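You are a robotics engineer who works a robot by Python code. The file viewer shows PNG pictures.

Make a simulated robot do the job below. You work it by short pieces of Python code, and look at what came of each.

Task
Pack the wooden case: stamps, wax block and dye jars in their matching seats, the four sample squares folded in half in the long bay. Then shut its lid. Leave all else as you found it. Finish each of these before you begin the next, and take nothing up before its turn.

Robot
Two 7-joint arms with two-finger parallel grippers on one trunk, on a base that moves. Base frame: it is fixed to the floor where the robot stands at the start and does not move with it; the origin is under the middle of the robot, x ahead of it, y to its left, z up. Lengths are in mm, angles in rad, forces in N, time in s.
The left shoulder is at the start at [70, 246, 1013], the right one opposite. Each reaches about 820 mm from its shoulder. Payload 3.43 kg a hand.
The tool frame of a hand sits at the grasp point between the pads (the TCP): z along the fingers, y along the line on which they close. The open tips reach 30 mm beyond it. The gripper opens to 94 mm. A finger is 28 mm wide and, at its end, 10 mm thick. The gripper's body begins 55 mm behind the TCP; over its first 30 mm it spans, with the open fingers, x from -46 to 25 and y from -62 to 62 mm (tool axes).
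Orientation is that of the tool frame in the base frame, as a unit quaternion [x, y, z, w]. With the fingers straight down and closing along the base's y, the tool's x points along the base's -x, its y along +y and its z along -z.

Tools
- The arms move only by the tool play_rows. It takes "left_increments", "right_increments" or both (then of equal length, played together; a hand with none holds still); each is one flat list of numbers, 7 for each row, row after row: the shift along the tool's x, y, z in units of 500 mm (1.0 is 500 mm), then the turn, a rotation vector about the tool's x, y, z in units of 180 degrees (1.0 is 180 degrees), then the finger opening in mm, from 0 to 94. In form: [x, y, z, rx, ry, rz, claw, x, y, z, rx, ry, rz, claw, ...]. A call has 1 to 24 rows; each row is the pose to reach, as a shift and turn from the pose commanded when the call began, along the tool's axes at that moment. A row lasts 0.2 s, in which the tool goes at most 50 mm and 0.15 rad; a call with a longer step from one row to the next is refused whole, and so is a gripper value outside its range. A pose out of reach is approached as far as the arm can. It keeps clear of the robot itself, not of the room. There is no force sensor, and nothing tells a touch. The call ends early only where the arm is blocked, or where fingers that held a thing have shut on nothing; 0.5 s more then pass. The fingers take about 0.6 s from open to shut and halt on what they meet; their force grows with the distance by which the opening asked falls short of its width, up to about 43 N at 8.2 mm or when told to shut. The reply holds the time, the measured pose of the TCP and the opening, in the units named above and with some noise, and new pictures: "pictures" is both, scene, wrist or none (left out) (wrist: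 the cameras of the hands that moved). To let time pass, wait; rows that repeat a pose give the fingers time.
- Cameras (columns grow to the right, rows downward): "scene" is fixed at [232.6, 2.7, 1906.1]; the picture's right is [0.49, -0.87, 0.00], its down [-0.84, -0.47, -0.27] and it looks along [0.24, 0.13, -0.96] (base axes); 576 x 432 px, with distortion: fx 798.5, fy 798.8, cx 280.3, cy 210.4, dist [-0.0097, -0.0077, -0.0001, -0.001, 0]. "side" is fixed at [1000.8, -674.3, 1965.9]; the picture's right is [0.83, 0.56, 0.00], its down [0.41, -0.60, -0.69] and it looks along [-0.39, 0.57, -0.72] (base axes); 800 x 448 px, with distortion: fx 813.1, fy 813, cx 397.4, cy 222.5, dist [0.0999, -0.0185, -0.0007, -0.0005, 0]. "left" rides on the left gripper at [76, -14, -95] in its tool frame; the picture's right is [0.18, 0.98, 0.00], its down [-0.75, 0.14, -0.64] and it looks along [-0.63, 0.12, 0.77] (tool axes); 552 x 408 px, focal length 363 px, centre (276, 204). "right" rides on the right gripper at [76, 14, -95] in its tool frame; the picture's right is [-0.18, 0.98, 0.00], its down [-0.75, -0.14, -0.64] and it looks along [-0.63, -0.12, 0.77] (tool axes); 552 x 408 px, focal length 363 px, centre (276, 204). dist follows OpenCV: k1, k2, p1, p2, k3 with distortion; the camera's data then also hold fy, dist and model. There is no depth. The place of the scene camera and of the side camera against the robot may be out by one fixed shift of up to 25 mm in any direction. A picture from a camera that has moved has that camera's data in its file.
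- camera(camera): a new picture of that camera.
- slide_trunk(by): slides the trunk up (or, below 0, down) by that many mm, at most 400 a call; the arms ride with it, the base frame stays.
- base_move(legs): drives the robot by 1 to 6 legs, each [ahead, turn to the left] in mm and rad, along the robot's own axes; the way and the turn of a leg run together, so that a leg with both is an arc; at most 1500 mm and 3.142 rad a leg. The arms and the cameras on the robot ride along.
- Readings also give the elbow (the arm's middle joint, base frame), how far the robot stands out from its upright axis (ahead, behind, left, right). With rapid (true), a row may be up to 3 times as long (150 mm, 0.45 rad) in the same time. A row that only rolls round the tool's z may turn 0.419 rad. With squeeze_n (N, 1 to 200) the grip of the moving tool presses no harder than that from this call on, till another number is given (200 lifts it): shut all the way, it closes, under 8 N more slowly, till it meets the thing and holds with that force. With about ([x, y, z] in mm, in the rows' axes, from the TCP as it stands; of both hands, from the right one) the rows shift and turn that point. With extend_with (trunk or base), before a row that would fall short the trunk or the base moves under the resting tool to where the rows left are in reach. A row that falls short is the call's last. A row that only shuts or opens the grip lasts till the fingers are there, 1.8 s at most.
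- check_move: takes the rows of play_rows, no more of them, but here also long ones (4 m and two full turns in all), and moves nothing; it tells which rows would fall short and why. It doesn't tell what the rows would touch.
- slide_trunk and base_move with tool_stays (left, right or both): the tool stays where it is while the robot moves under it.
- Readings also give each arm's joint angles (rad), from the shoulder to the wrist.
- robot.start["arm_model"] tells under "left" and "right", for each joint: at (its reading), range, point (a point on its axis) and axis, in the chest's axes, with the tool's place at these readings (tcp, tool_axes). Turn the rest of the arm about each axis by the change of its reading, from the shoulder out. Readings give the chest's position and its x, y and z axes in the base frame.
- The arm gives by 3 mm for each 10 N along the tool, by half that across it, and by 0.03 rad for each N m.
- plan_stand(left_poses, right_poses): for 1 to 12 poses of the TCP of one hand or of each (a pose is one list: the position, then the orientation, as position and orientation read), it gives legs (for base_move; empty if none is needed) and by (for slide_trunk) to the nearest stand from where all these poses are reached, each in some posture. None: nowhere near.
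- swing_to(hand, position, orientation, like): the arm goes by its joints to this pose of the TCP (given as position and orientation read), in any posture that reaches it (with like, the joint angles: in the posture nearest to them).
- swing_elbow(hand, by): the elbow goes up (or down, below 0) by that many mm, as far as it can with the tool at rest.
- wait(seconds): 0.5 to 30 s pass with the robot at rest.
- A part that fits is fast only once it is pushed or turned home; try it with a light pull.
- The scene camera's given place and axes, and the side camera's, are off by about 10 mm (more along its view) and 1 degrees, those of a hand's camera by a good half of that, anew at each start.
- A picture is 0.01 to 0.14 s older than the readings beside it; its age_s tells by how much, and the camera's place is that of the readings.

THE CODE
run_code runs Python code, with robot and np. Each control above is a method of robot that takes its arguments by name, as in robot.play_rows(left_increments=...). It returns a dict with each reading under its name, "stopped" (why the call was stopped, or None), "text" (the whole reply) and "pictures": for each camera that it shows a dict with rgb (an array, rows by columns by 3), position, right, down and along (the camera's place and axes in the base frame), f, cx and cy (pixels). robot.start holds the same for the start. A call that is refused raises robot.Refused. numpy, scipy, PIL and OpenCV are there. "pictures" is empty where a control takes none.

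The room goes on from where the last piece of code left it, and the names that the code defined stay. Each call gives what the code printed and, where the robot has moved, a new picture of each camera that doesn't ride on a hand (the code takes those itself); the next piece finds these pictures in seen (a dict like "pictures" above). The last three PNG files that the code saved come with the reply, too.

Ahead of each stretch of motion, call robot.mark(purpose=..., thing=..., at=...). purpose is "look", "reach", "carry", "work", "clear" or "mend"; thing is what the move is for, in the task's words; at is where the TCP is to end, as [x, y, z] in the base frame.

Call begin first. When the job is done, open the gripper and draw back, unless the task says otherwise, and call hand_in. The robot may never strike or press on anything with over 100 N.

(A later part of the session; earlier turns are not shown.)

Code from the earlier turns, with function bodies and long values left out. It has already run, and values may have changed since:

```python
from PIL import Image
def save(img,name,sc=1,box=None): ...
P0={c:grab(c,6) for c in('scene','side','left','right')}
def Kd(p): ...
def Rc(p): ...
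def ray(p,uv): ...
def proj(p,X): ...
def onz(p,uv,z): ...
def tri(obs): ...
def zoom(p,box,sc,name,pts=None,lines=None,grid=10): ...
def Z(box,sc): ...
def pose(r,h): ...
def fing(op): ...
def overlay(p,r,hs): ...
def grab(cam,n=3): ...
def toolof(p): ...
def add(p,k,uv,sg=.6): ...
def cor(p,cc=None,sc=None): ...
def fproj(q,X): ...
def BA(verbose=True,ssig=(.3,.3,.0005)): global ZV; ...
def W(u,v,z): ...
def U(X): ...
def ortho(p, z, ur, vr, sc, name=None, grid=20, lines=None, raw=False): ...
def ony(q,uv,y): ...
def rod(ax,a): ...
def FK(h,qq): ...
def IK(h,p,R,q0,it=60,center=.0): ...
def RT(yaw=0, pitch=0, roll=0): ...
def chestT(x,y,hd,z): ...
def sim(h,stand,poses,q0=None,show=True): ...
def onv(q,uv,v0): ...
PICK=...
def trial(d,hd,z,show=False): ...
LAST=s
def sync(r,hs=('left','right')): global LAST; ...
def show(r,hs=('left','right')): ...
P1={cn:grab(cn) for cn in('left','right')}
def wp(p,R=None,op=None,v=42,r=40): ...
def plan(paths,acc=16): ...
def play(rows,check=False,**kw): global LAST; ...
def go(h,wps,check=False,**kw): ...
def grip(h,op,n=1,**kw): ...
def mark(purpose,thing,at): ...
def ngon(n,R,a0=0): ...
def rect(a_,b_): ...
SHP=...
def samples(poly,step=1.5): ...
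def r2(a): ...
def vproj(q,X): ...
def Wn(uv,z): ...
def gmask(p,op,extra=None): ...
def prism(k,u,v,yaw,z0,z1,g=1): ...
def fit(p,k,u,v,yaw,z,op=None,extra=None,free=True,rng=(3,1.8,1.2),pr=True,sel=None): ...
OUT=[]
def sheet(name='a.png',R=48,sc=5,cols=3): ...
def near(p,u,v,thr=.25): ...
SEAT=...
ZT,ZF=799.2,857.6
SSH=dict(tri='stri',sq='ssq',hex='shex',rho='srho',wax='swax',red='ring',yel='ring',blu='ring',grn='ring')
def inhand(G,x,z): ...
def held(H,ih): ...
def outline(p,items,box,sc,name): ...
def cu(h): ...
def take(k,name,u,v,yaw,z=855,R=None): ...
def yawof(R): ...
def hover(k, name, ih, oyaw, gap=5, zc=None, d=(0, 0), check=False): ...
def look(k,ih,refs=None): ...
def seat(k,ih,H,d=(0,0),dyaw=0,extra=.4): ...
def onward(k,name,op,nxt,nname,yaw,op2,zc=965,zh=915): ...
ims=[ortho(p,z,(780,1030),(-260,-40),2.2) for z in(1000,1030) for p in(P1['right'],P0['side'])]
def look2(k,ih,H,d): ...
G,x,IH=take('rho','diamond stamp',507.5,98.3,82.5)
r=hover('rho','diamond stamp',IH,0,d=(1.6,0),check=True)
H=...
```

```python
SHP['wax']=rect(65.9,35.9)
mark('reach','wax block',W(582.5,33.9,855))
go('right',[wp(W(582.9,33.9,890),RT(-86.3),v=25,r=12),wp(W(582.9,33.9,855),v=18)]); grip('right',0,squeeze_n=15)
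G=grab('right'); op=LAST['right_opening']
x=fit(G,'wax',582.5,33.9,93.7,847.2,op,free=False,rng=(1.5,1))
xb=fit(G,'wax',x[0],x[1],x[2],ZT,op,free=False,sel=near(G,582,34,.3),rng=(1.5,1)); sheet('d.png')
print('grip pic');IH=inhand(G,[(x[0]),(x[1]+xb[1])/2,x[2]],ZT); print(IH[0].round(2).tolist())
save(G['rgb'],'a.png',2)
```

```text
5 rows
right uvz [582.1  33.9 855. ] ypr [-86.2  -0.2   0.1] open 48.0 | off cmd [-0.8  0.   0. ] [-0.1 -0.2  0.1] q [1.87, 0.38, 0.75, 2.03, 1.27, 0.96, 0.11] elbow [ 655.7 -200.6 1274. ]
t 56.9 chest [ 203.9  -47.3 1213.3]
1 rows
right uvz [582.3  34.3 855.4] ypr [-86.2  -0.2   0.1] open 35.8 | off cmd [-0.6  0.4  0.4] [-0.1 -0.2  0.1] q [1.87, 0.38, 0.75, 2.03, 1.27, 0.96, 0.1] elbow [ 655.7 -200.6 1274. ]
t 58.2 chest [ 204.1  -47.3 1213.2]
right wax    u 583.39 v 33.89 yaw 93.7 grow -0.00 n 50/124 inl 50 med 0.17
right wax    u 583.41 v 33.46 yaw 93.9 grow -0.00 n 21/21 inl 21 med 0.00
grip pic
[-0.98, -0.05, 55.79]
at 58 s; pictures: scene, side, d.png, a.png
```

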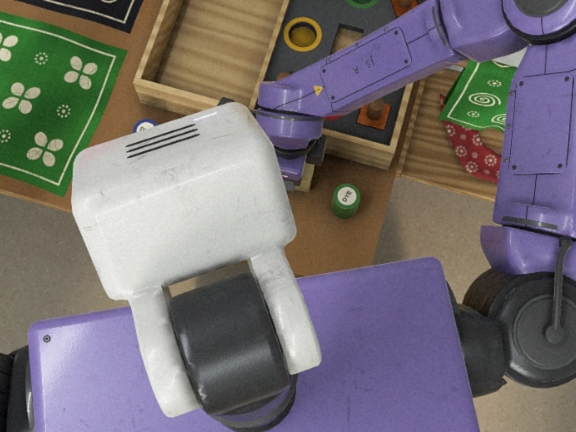

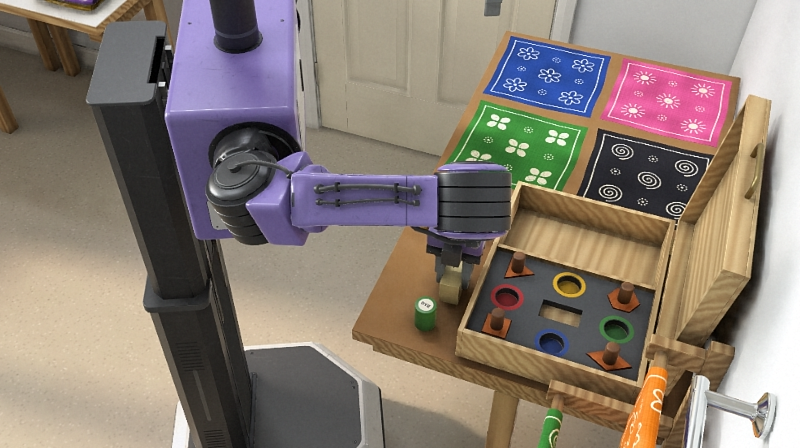

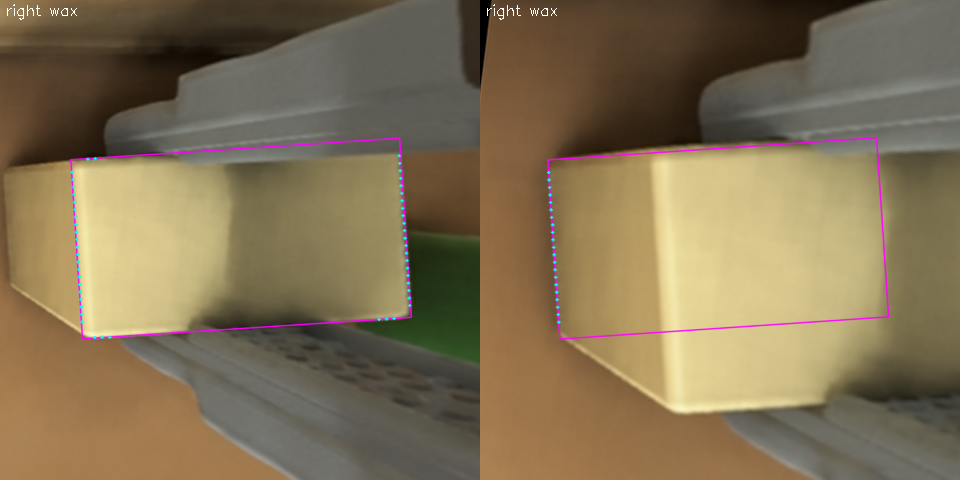

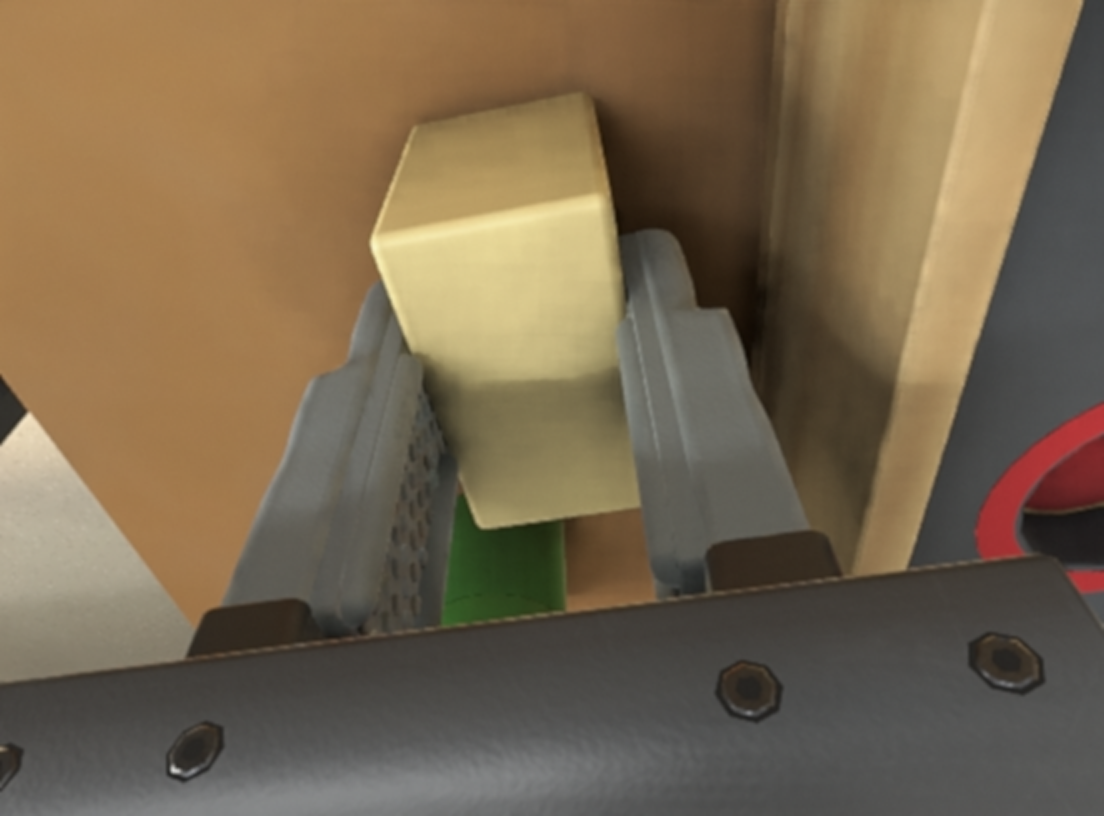

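```python
IH=inhand(G,[583.4,33.6,93.8],ZT)
r=hover('wax','wax block',IH,180,d=(1.2,-.2),check=True)
if 'every row is in reach' in r['text']:
    H=hover('wax','wax block',IH,180,d=(1.2,-.2))
```

```text
18 rows: every row is in reach
18 rows
right uvz [779.8   4.9 918.4] ypr [-0.3  0.   0. ] open 35.6 | off cmd [-0.5 -0.   0. ] [-0.  -0.  -0.2] q [1.92, 0.57, 0.78, 1.57, 1.6, 1.17, -2.23] elbow [ 656.2 -256.2 1281. ]
t 62.4 chest [ 204.1  -47.2 1213.3]
held [780.89, 4.74, 862.25] [179.6  -0.1   0.2]
right ring   u 782.05 v 70.86 yaw -0.0 grow 0.00 n 44/48 inl 44 med 0.00
     yel d [1.95, 0.06]
right ring   u 781.59 v -61.16 yaw 0.0 grow -0.00 n 30/48 inl 30 med 0.01
     blu d [1.49, -0.66]
right ring   u 874.76 v 4.47 yaw -0.0 grow -0.00 n 14/48 inl 14 med 0.05
     grn d [1.76, -0.43]
right swax   u 781.07 v 5.10 yaw -0.0 grow -0.00 n 22/22 inl 22 med 0.09
own seat d [0.97, -0.0] held d [0.79, -0.36]
at 62 s; pictures: scene, side, b.png, a.png, c.png
```

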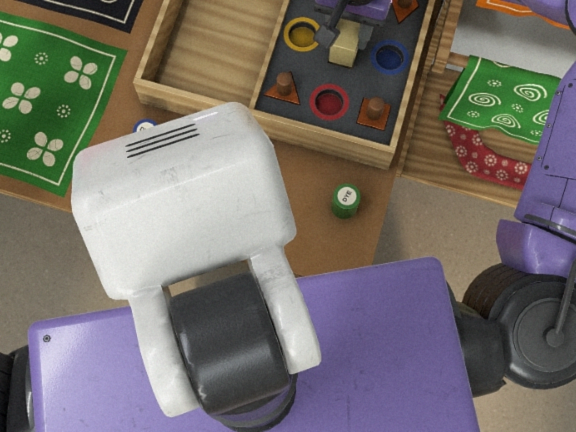

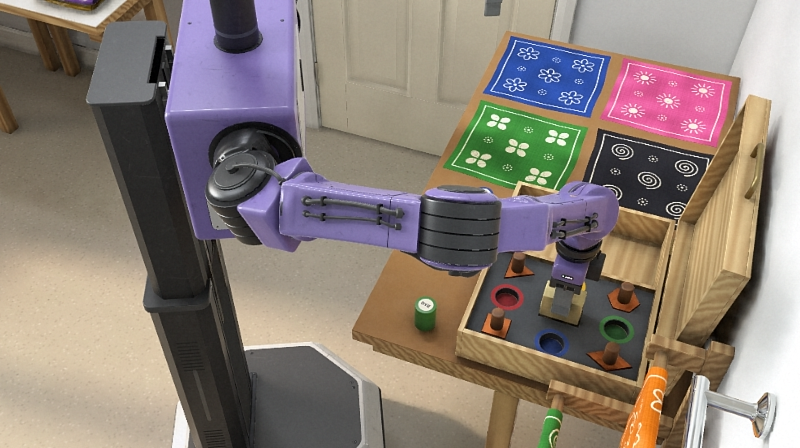

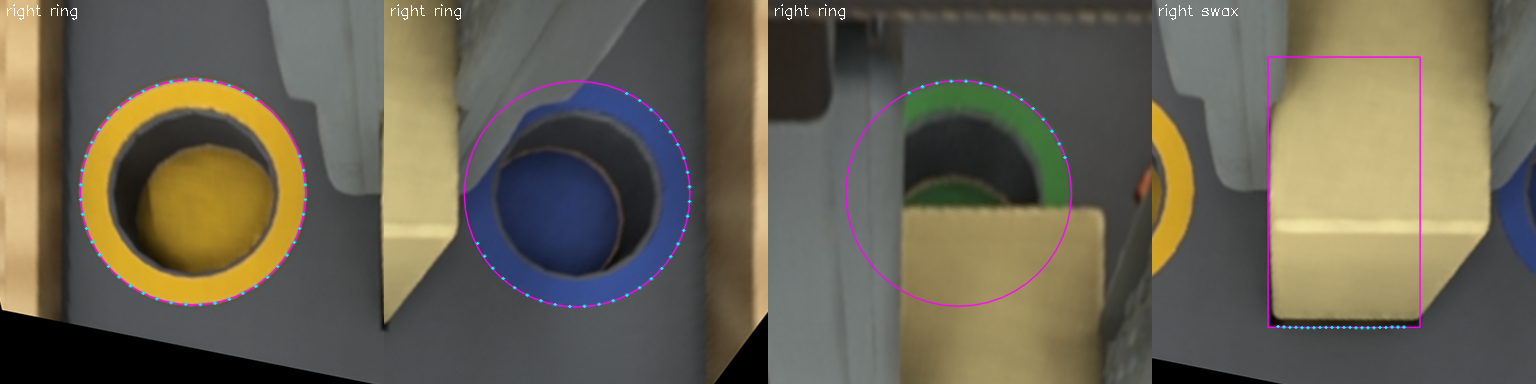

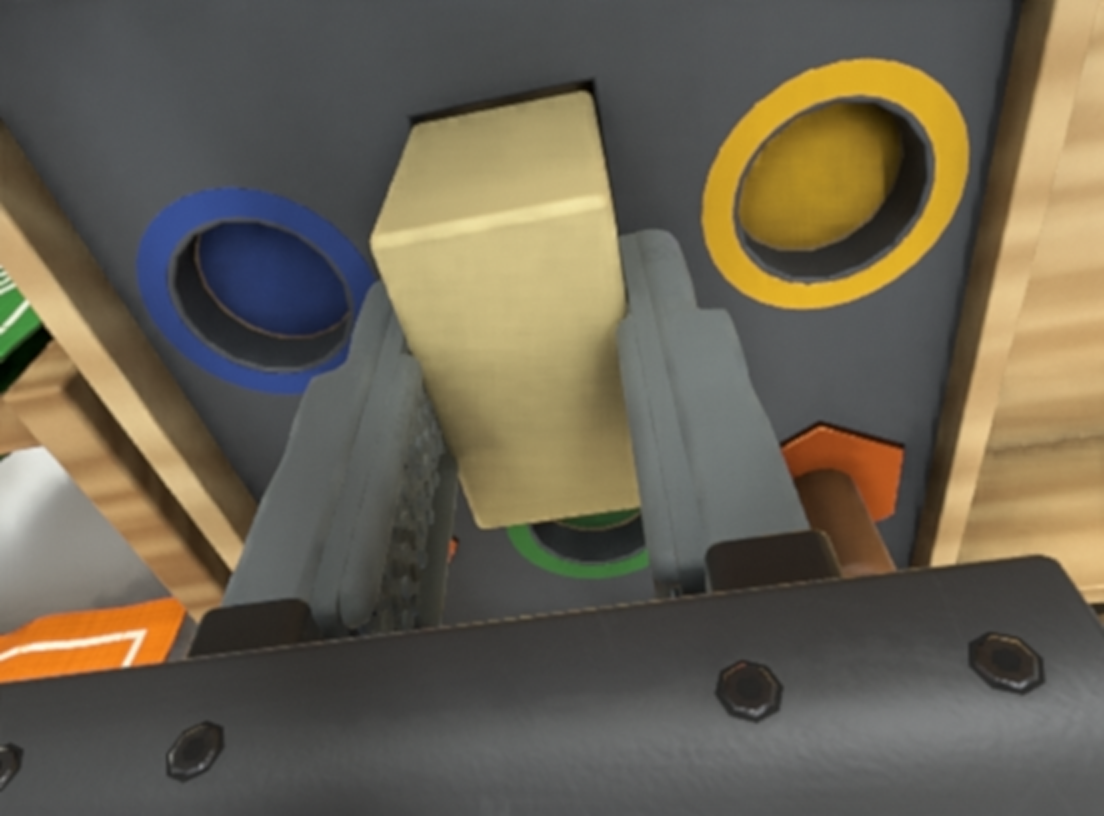

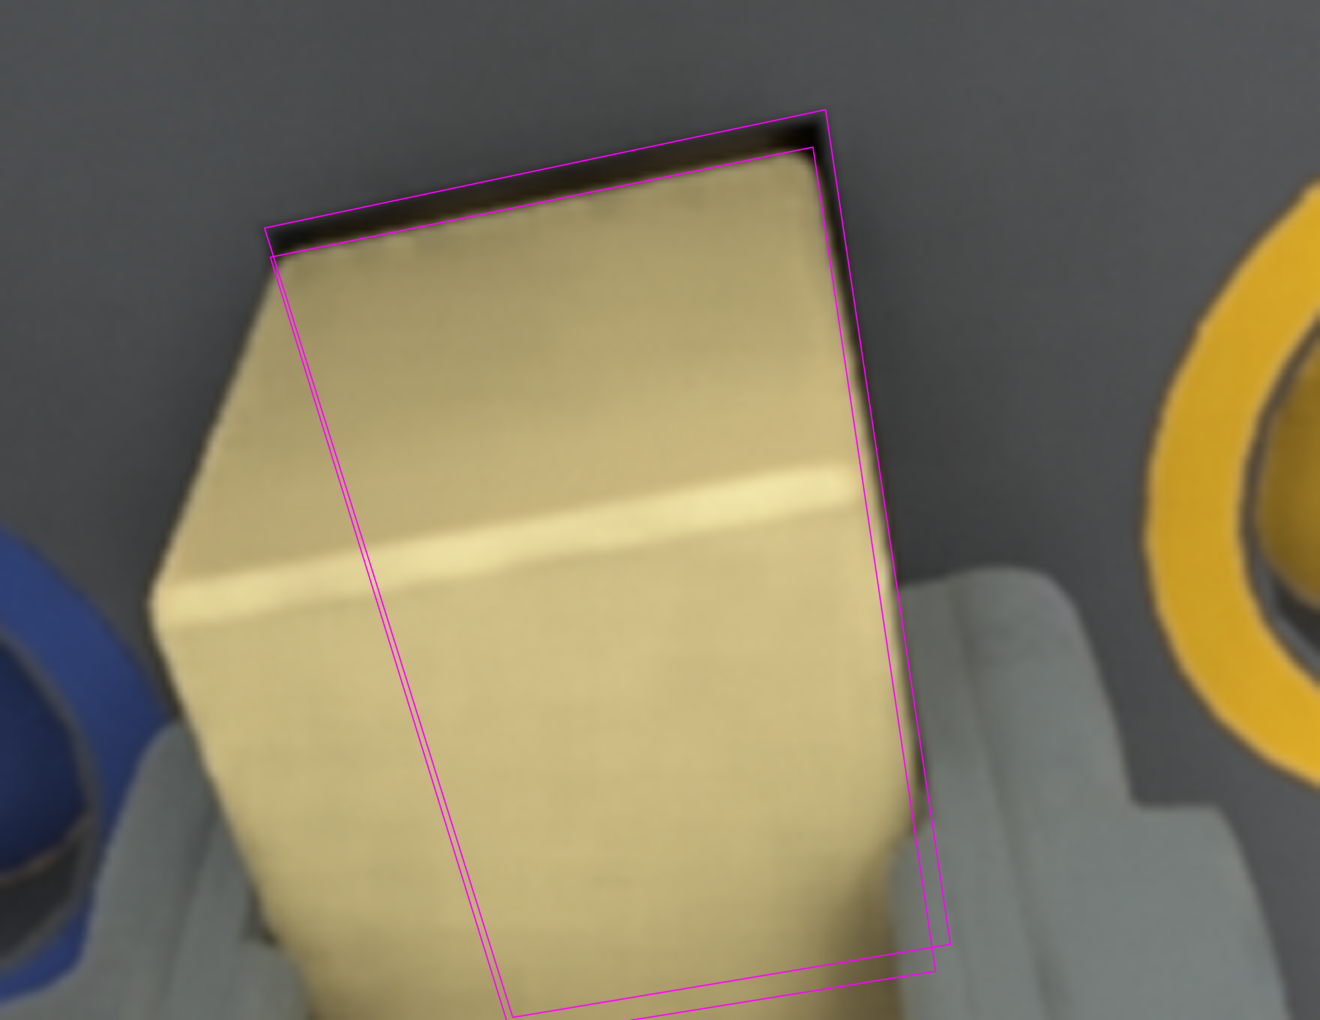

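```python
if seat('wax',IH,H,(.35,.1),.3):
    PICK['grn']=(560.5,-55)
    A=onward('wax','wax block',47,'grn','green dye jar',-20,52,zh=918)
    SHP['label']=ngon(48,13.3)
    x=fit(A,'jar',*PICK['grn'],0,850.6,52); fit(A,'label',*PICK['grn'],0,850.8,52); fit(A,'jar',*PICK['grn'],0,ZT,52,free=False,sel=near(A,*PICK['grn'],.15)); sheet('b.png')
```

```text
4 rows
right uvz [780.3   5.2 901.4] ypr [ 0.1  0.1 -0.1] open 35.8 | off cmd [-0.3  0.2  0.3] [-0.1  0.1 -0.2] q [1.88, 0.56, 0.78, 1.54, 1.6, 1.14, -2.23] elbow [ 658.5 -250.6 1271. ]
t 63.5 chest [ 204.1  -47.3 1213.3]
seated? [781.4   5.  845.3] [-179.9   -0.2    0.2]
knob change 14.2
1 rows
right uvz [780.4   5.3 901.3] ypr [ 0.1  0.  -0.1] open 46.8 | off cmd [-0.2  0.2  0.2] [-0.1 -0.  -0.2] q [1.88, 0.55, 0.78, 1.54, 1.6, 1.14, -2.23] elbow [ 658.5 -250.6 1271. ]
t 64.0 chest [ 204.1  -47.3 1213.3]
11 rows: every row is in reach
11 rows
right uvz [559.3 -54.8 917.7] ypr [-20.   0.   0.] open 51.7 | off cmd [-1.2  0.2 -0.3] [0. 0. 0.] q [2.14, 0.71, 0.64, 2.41, 1.18, 1.06, -1.09] elbow [ 637.4 -306.3 1317. ]
t 66.7 chest [ 204.   -47.3 1212.8]
right jar    u 560.78 v -55.55 yaw 0.0 grow -0.03 n 48/48 inl 44 med 0.10
right label  u 561.08 v -55.69 yaw 0.0 grow -0.13 n 48/48 inl 48 med 0.01
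right jar    u 561.04 v -55.44 yaw -0.0 grow -0.00 n 18/18 inl 18 med 0.03
at 67 s; pictures: scene, side, c.png, a.png, b.png
```

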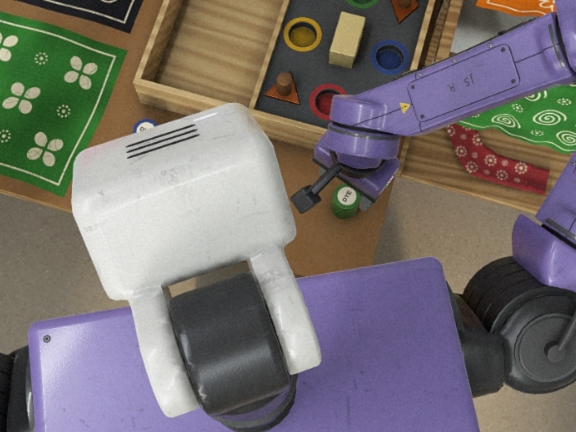

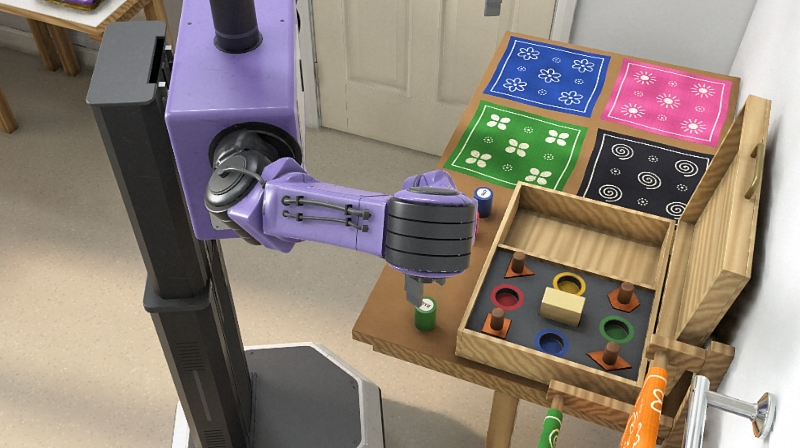

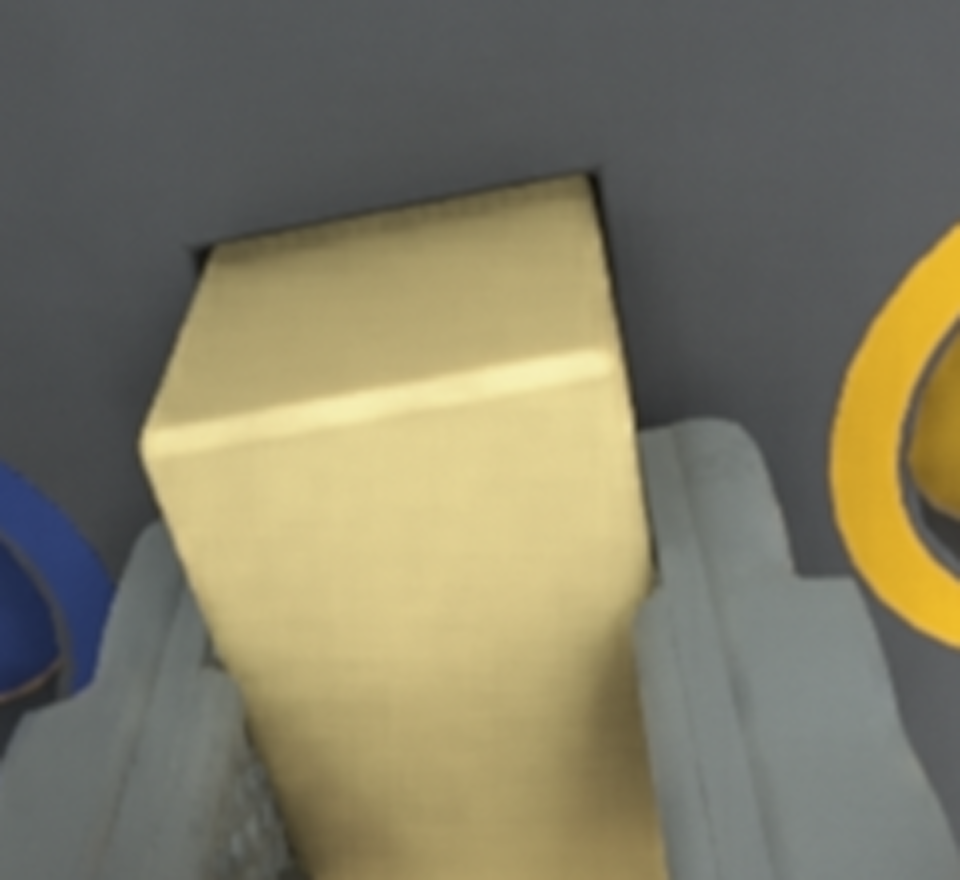

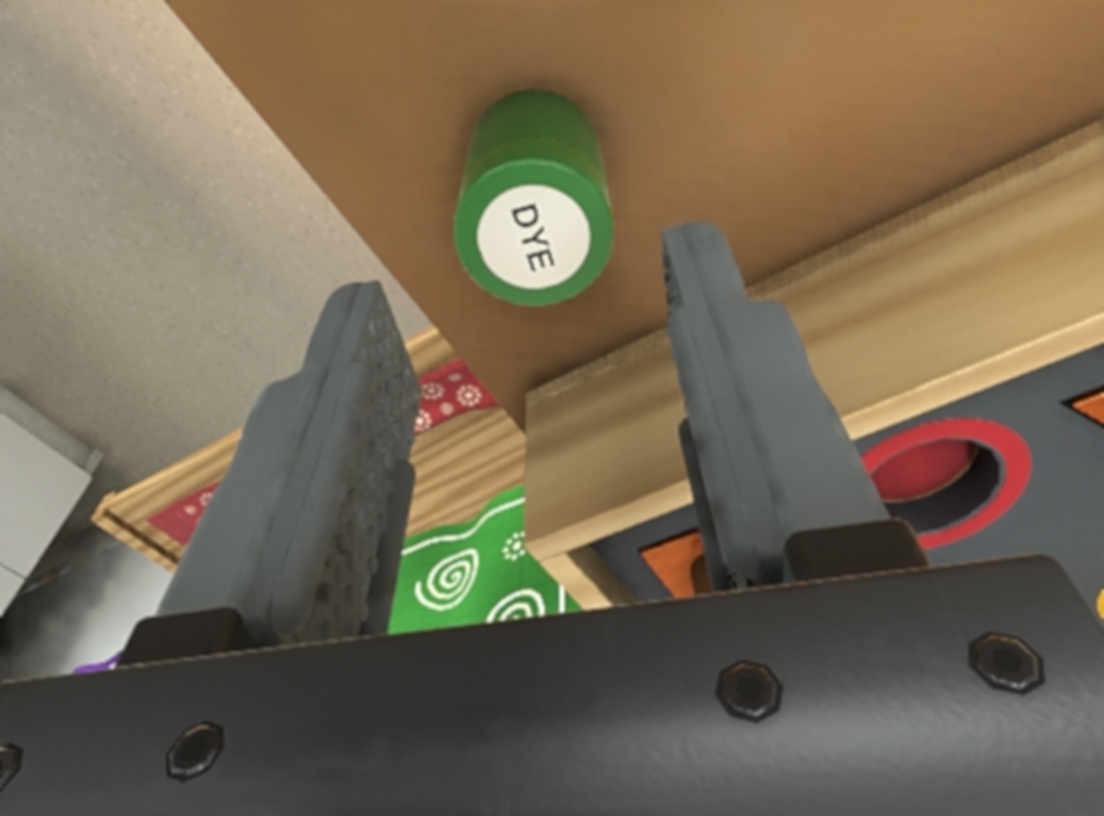

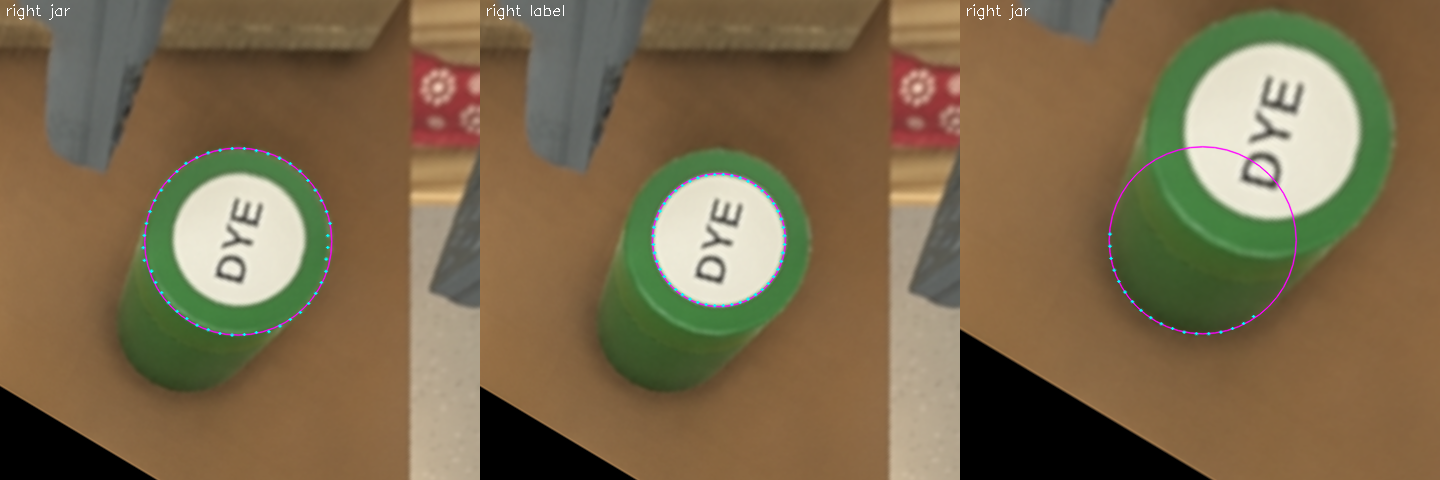

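```python
SHP['hole']=ngon(48,19.95)
def jarlook(k,ih,H):
    X,e=held(H,ih); op=LAST['right_opening']; OUT.clear()
    ex=[prism('jar',X[0],X[1],0,X[2],X[2]+52,.5)]+[prism('wax',*SEAT['wax'],0,ZF,895)]
    y1=fit(H,'ring',SEAT[k][0]+1.2,SEAT[k][1],0,ZF+.6,op,ex,free=False,rng=(2,1.2,.8))
    y2=fit(H,'hole',y1[0],y1[1],0,ZF,op,None,free=False,sel=near(H,*SEAT[k],.3),rng=(.8,.7)); OUT.clear()
    print('to go (ring)',(y1[:2]-X[:2]).round(2).tolist(),'(hole)',(y2[:2]-X[:2]).round(2).tolist())
    outline(H,[('ring',y1[0],y1[1],0,ZF+.6),('hole',y1[0],y1[1],0,ZF),('jar',X[0],X[1],0,X[2])],(170,30,370,180),6,'c.png')
    return y1[:2]-X[:2]
def jar(k,name,x,d):
    G,x,ih=take('jar',name,x[0]+.5,x[1],0,z=856); OUT.clear()
    fit(G,'label',x[0],x[1],0,850.8,LAST['right_opening'],free=False,rng=(1.5,1)); OUT.clear()
    r=hover(k,name,ih,0,d=d,check=True); assert 'every row is in reach' in r['text']
    H=hover(k,name,ih,0,d=d); return ih,H,jarlook(k,ih,H)
IH,H,dd=jar('grn','green dye jar',(561,-55.6),(1.8,-.3))
```

```text
5 rows
right uvz [561.2 -55.4 855.7] ypr [-20.   0.   0.] open 51.7 | off cmd [-0.3  0.2 -0.3] [0. 0. 0.] q [1.94, 0.63, 0.6, 2.3, 1.02, 0.96, -0.96] elbow [ 654.2 -278.3 1279. ]
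t 68.1 chest [ 204.1  -47.3 1212.8]
1 rows
right uvz [561.  -55.2 856.3] ypr [-20.   0.   0.] open 36.9 | off cmd [-0.5  0.4  0.3] [0. 0. 0.] q [1.95, 0.63, 0.6, 2.31, 1.02, 0.96, -0.96] elbow [ 654.2 -278.3 1280. ]
t 69.3 chest [ 204.1  -47.3 1212.8]
right jar    u 561.64 v -55.39 yaw 0.0 grow -0.00 n 18/18 inl 18 med 0.01
inhand [-0.67, -0.08, 56.97]
right label  u 561.42 v -55.66 yaw -0.0 grow -0.00 n 38/48 inl 35 med 0.17
14 rows: every row is in reach
14 rows
right uvz [873.5   4.8 919.9] ypr [-20.    0.1  -0. ] open 36.9 | off cmd [-0.7 -0.1  0.3] [0.  0.1 0. ] q [1.78, 0.44, 0.81, 1.09, 1.74, 1.3, -2.26] elbow [ 662.3 -216.5 1249. ]
t 72.6 chest [ 204.1  -47.3 1212.8]
held [874.27, 4.78, 862.52] [0.  0.  0.1]
right ring   u 781.49 v -61.16 yaw 0.0 grow 0.00 n 14/48 inl 14 med 0.02
     blu d [1.39, -0.66]
right ring   u 875.32 v 4.63 yaw 0.0 grow -0.00 n 23/48 inl 23 med 0.02
own seat d [2.32, -0.27] held d [1.27, -0.12]
right ring   u 875.17 v 4.74 yaw -0.0 grow -0.00 n 23/48 inl 23 med 0.10
right hole   u 874.82 v 4.76 yaw -0.0 grow -0.00 n 15/15 inl 15 med 0.09
to go (ring) [0.9, -0.03] (hole) [0.55, -0.02]
at 73 s; pictures: scene, side, b.png, a.png, c.png
```

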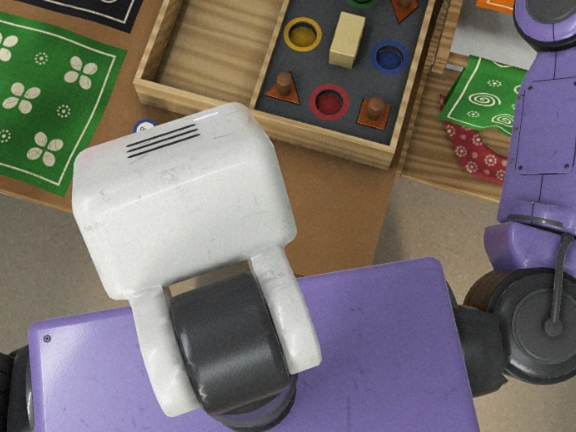

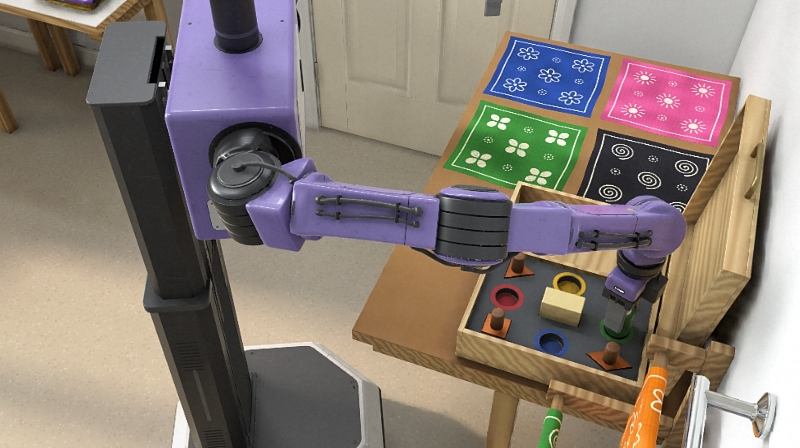

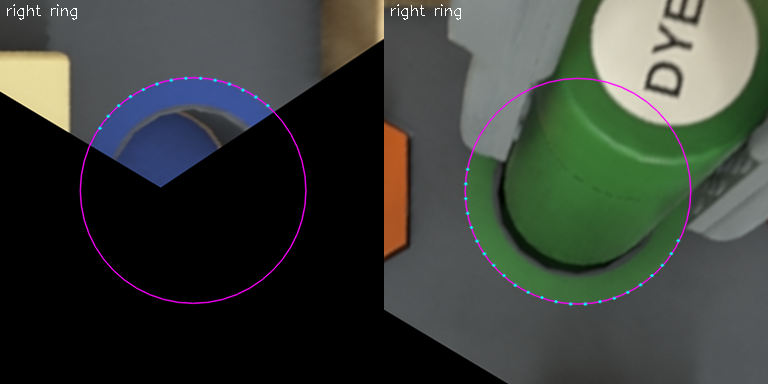

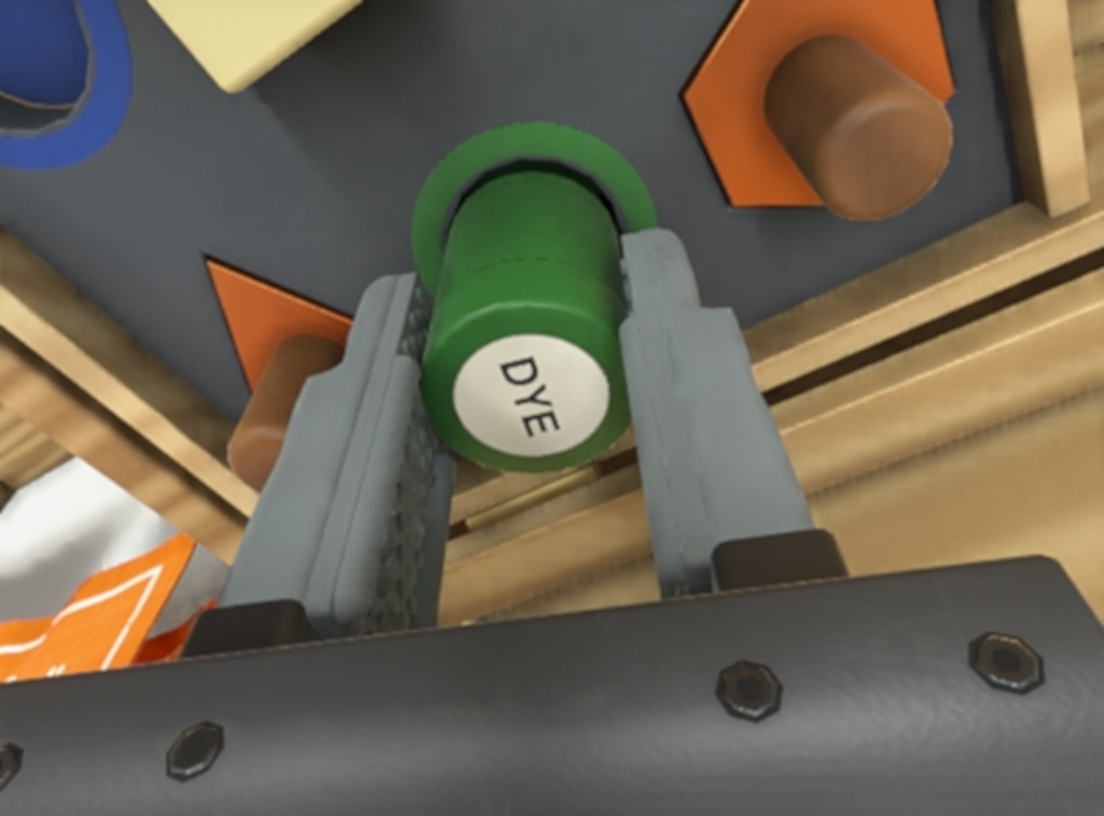

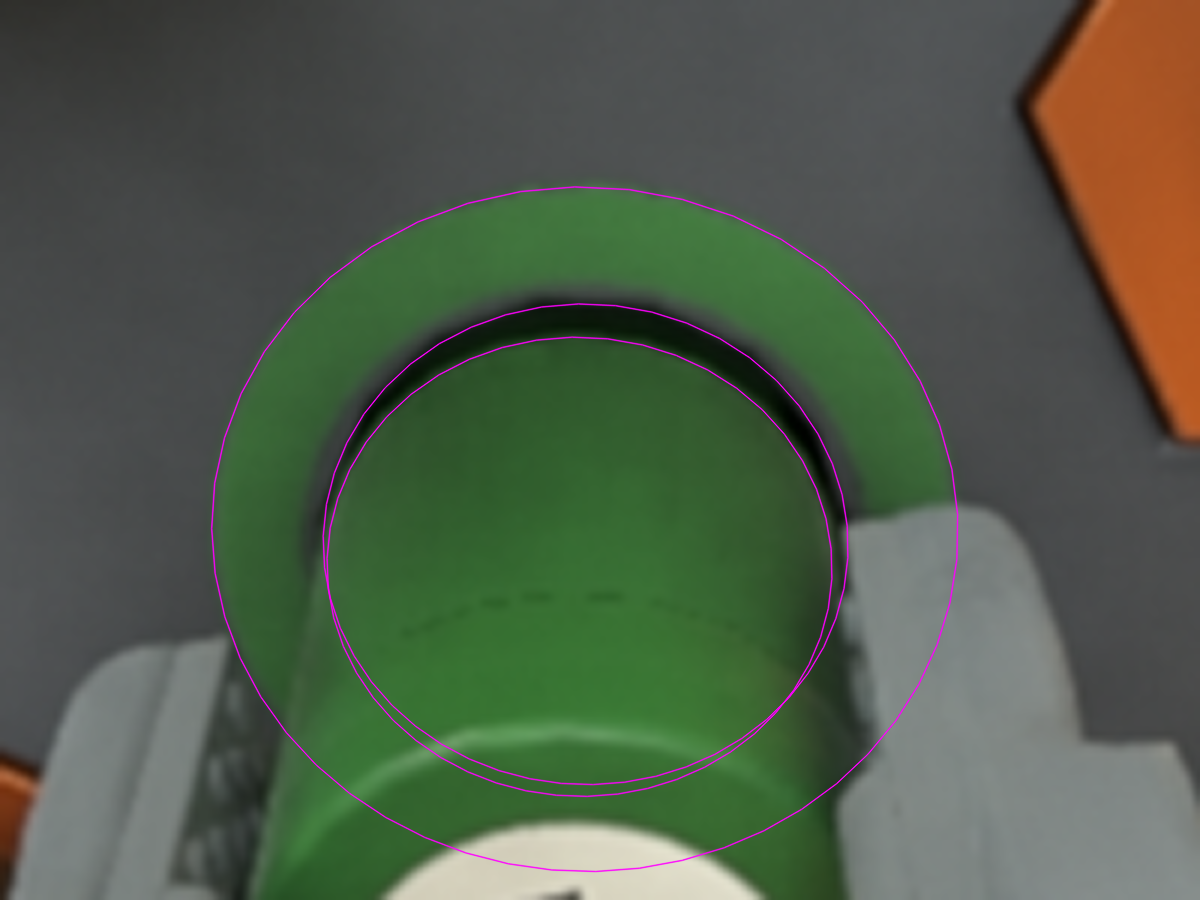

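```python
def jarfit(A,k):
    x=fit(A,'label',*PICK[k],0,850.8,52); y=fit(A,'jar',*PICK[k],0,ZT,52,free=False,sel=near(A,*PICK[k],.15)); OUT.clear(); return (x[:2]+y[:2])/2
if seat('grn',IH,H,(.7,0)):
    A=onward('grn','green dye jar',48,'blu','blue dye jar',-70,52,zh=918); x=jarfit(A,'blu')
```

```text
4 rows
right uvz [874.2   5.3 902.8] ypr [-20.   0.   0.] open 36.9 | off cmd [-0.7  0.4  0.8] [0. 0. 0.] q [1.74, 0.43, 0.82, 1.06, 1.74, 1.27, -2.26] elbow [ 662.2 -212.4 1238. ]
t 73.8 chest [ 204.2  -47.2 1212.8]
seated? [874.9   5.2 845.5] [0. 0. 0.]
knob change 10.4
1 rows
right uvz [874.6   4.5 902.8] ypr [-20.   0.   0.] open 47.9 | off cmd [-0.3 -0.4  0.8] [0. 0. 0.] q [1.74, 0.43, 0.82, 1.06, 1.74, 1.27, -2.26] elbow [ 663.2 -212.6 1238. ]
t 74.2 chest [ 204.1  -47.3 1212.8]
14 rows: every row is in reach
14 rows
right uvz [574.6 244.2 918.1] ypr [-70.1   0.    0. ] open 51.9 | off cmd [-0.7  0.   0.1] [ 0.   0.  -0.1] q [1.83, -0.18, 0.95, 1.3, 1.72, 1.22, -0.54] elbow [ 589.7  -50.9 1267. ]
t 77.5 chest [ 203.9  -47.4 1212.4]
right label  u 575.21 v 245.07 yaw -0.0 grow -0.07 n 48/48 inl 48 med 0.00
right jar    u 575.30 v 245.26 yaw -0.0 grow 0.00 n 18/18 inl 18 med 0.02
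at 77 s; pictures: scene, side, c.png, a.png
```

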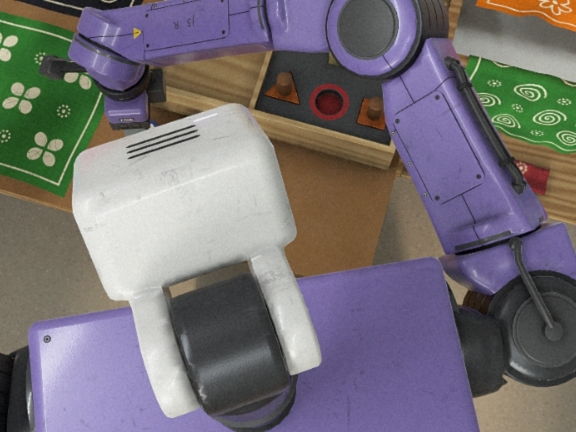

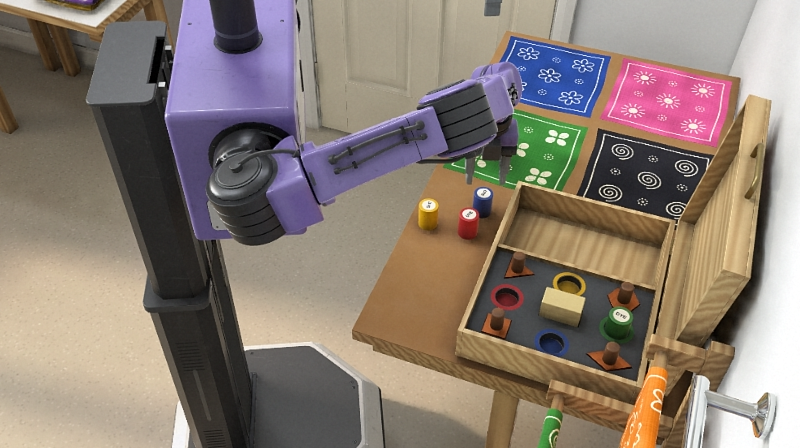

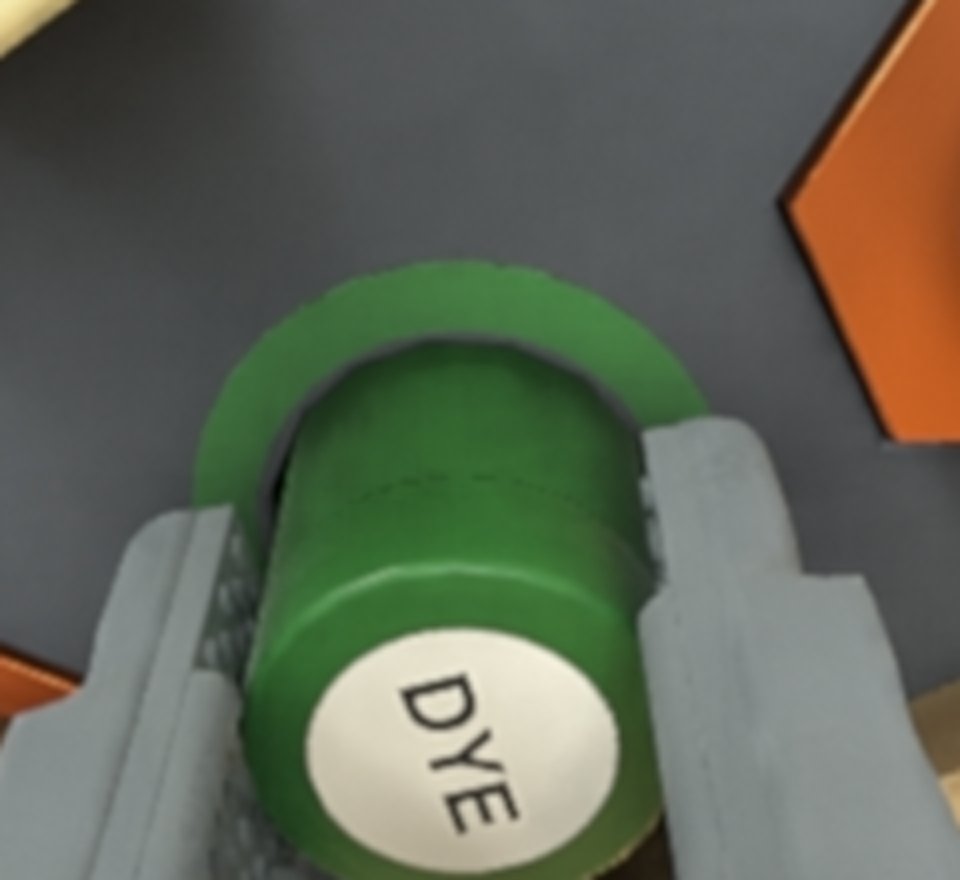

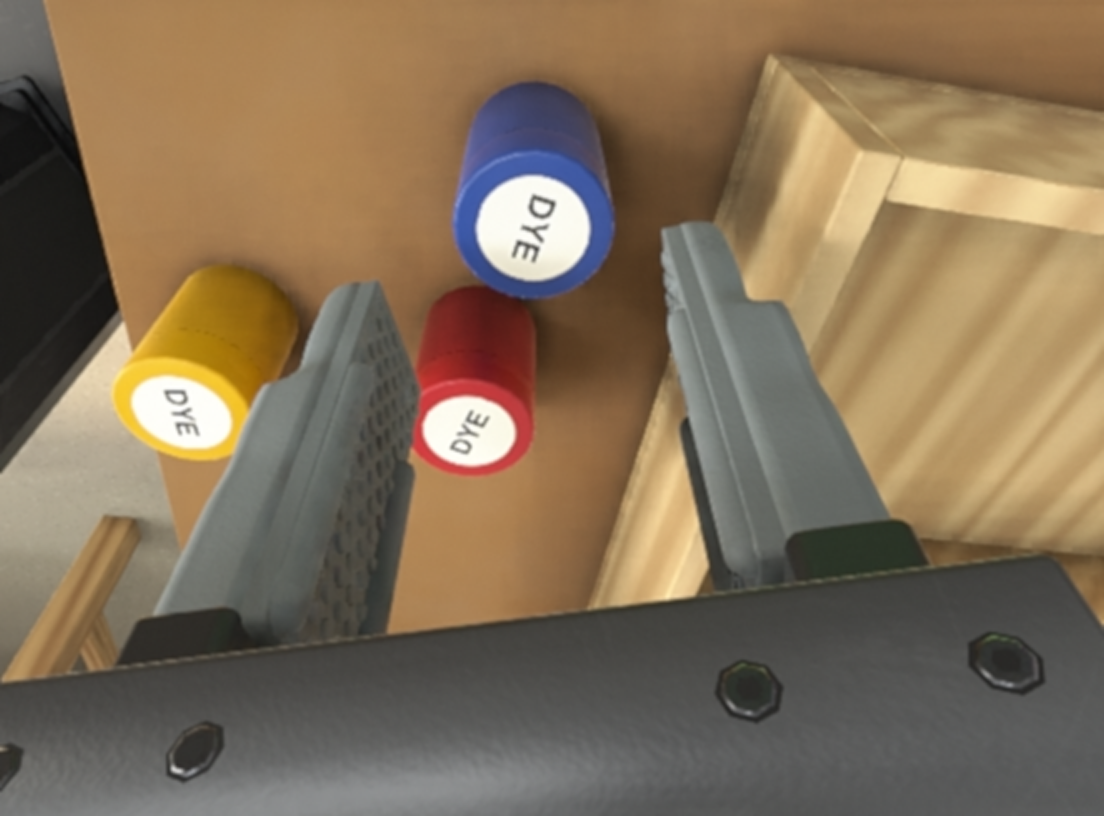

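```python
Ablu=A
IH,H,dd=jar('blu','blue dye jar',x,(1.6,-.6))
```

```text
5 rows
right uvz [575.6 245.6 856.1] ypr [-70.1   0.    0. ] open 51.9 | off cmd [-0.1  0.4  0.1] [ 0.   0.  -0.1] q [1.68, -0.23, 0.89, 1.19, 1.68, 1.14, -0.53] elbow [ 586.1  -39.9 1224. ]
t 78.9 chest [ 204.1  -47.  1212.4]
1 rows
right uvz [575.5 245.2 855.8] ypr [-70.1   0.    0. ] open 36.9 | off cmd [-0.2  0.1 -0.2] [ 0.   0.  -0.1] q [1.68, -0.23, 0.89, 1.19, 1.68, 1.14, -0.53] elbow [ 586.1  -39.9 1224. ]
t 80.4 chest [ 203.9  -47.2 1212.4]
right jar    u 576.39 v 244.95 yaw -0.0 grow 0.00 n 18/18 inl 18 med 0.05
inhand [-0.92, -0.09, 56.34]
right label  u 575.98 v 244.95 yaw 0.0 grow -0.00 n 38/48 inl 35 med 0.13
15 rows: every row is in reach
15 rows
right uvz [781.4 -59.9 919. ] ypr [-70.1   0.    0. ] open 36.9 | off cmd [-0.   0.3  0.1] [0. 0. 0.] q [2.06, 0.69, 0.6, 1.7, 1.64, 1.09, -1.06] elbow [ 644.1 -299.6 1301. ]
t 83.9 chest [ 204.   -47.2 1211.5]
held [782.27, -60.23, 862.38] [ 0. -0.  0.]
right ring   u 875.37 v 4.41 yaw 0.0 grow -0.00 n 14/48 inl 14 med 0.01
     grn d [2.37, -0.49]
right ring   u 781.48 v -61.53 yaw -0.0 grow -0.00 n 23/48 inl 23 med 0.01
own seat d [1.38, -1.03] held d [2.17, 0.27]
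right ring   u 781.47 v -61.33 yaw 0.0 grow -0.00 n 23/48 inl 23 med 0.06
right hole   u 781.44 v -61.12 yaw -0.0 grow -0.00 n 16/16 inl 16 med 0.09
to go (ring) [-0.8, -1.1] (hole) [-0.83, -0.9]
at 84 s; pictures: scene, side, b.png, a.png, c.png
```

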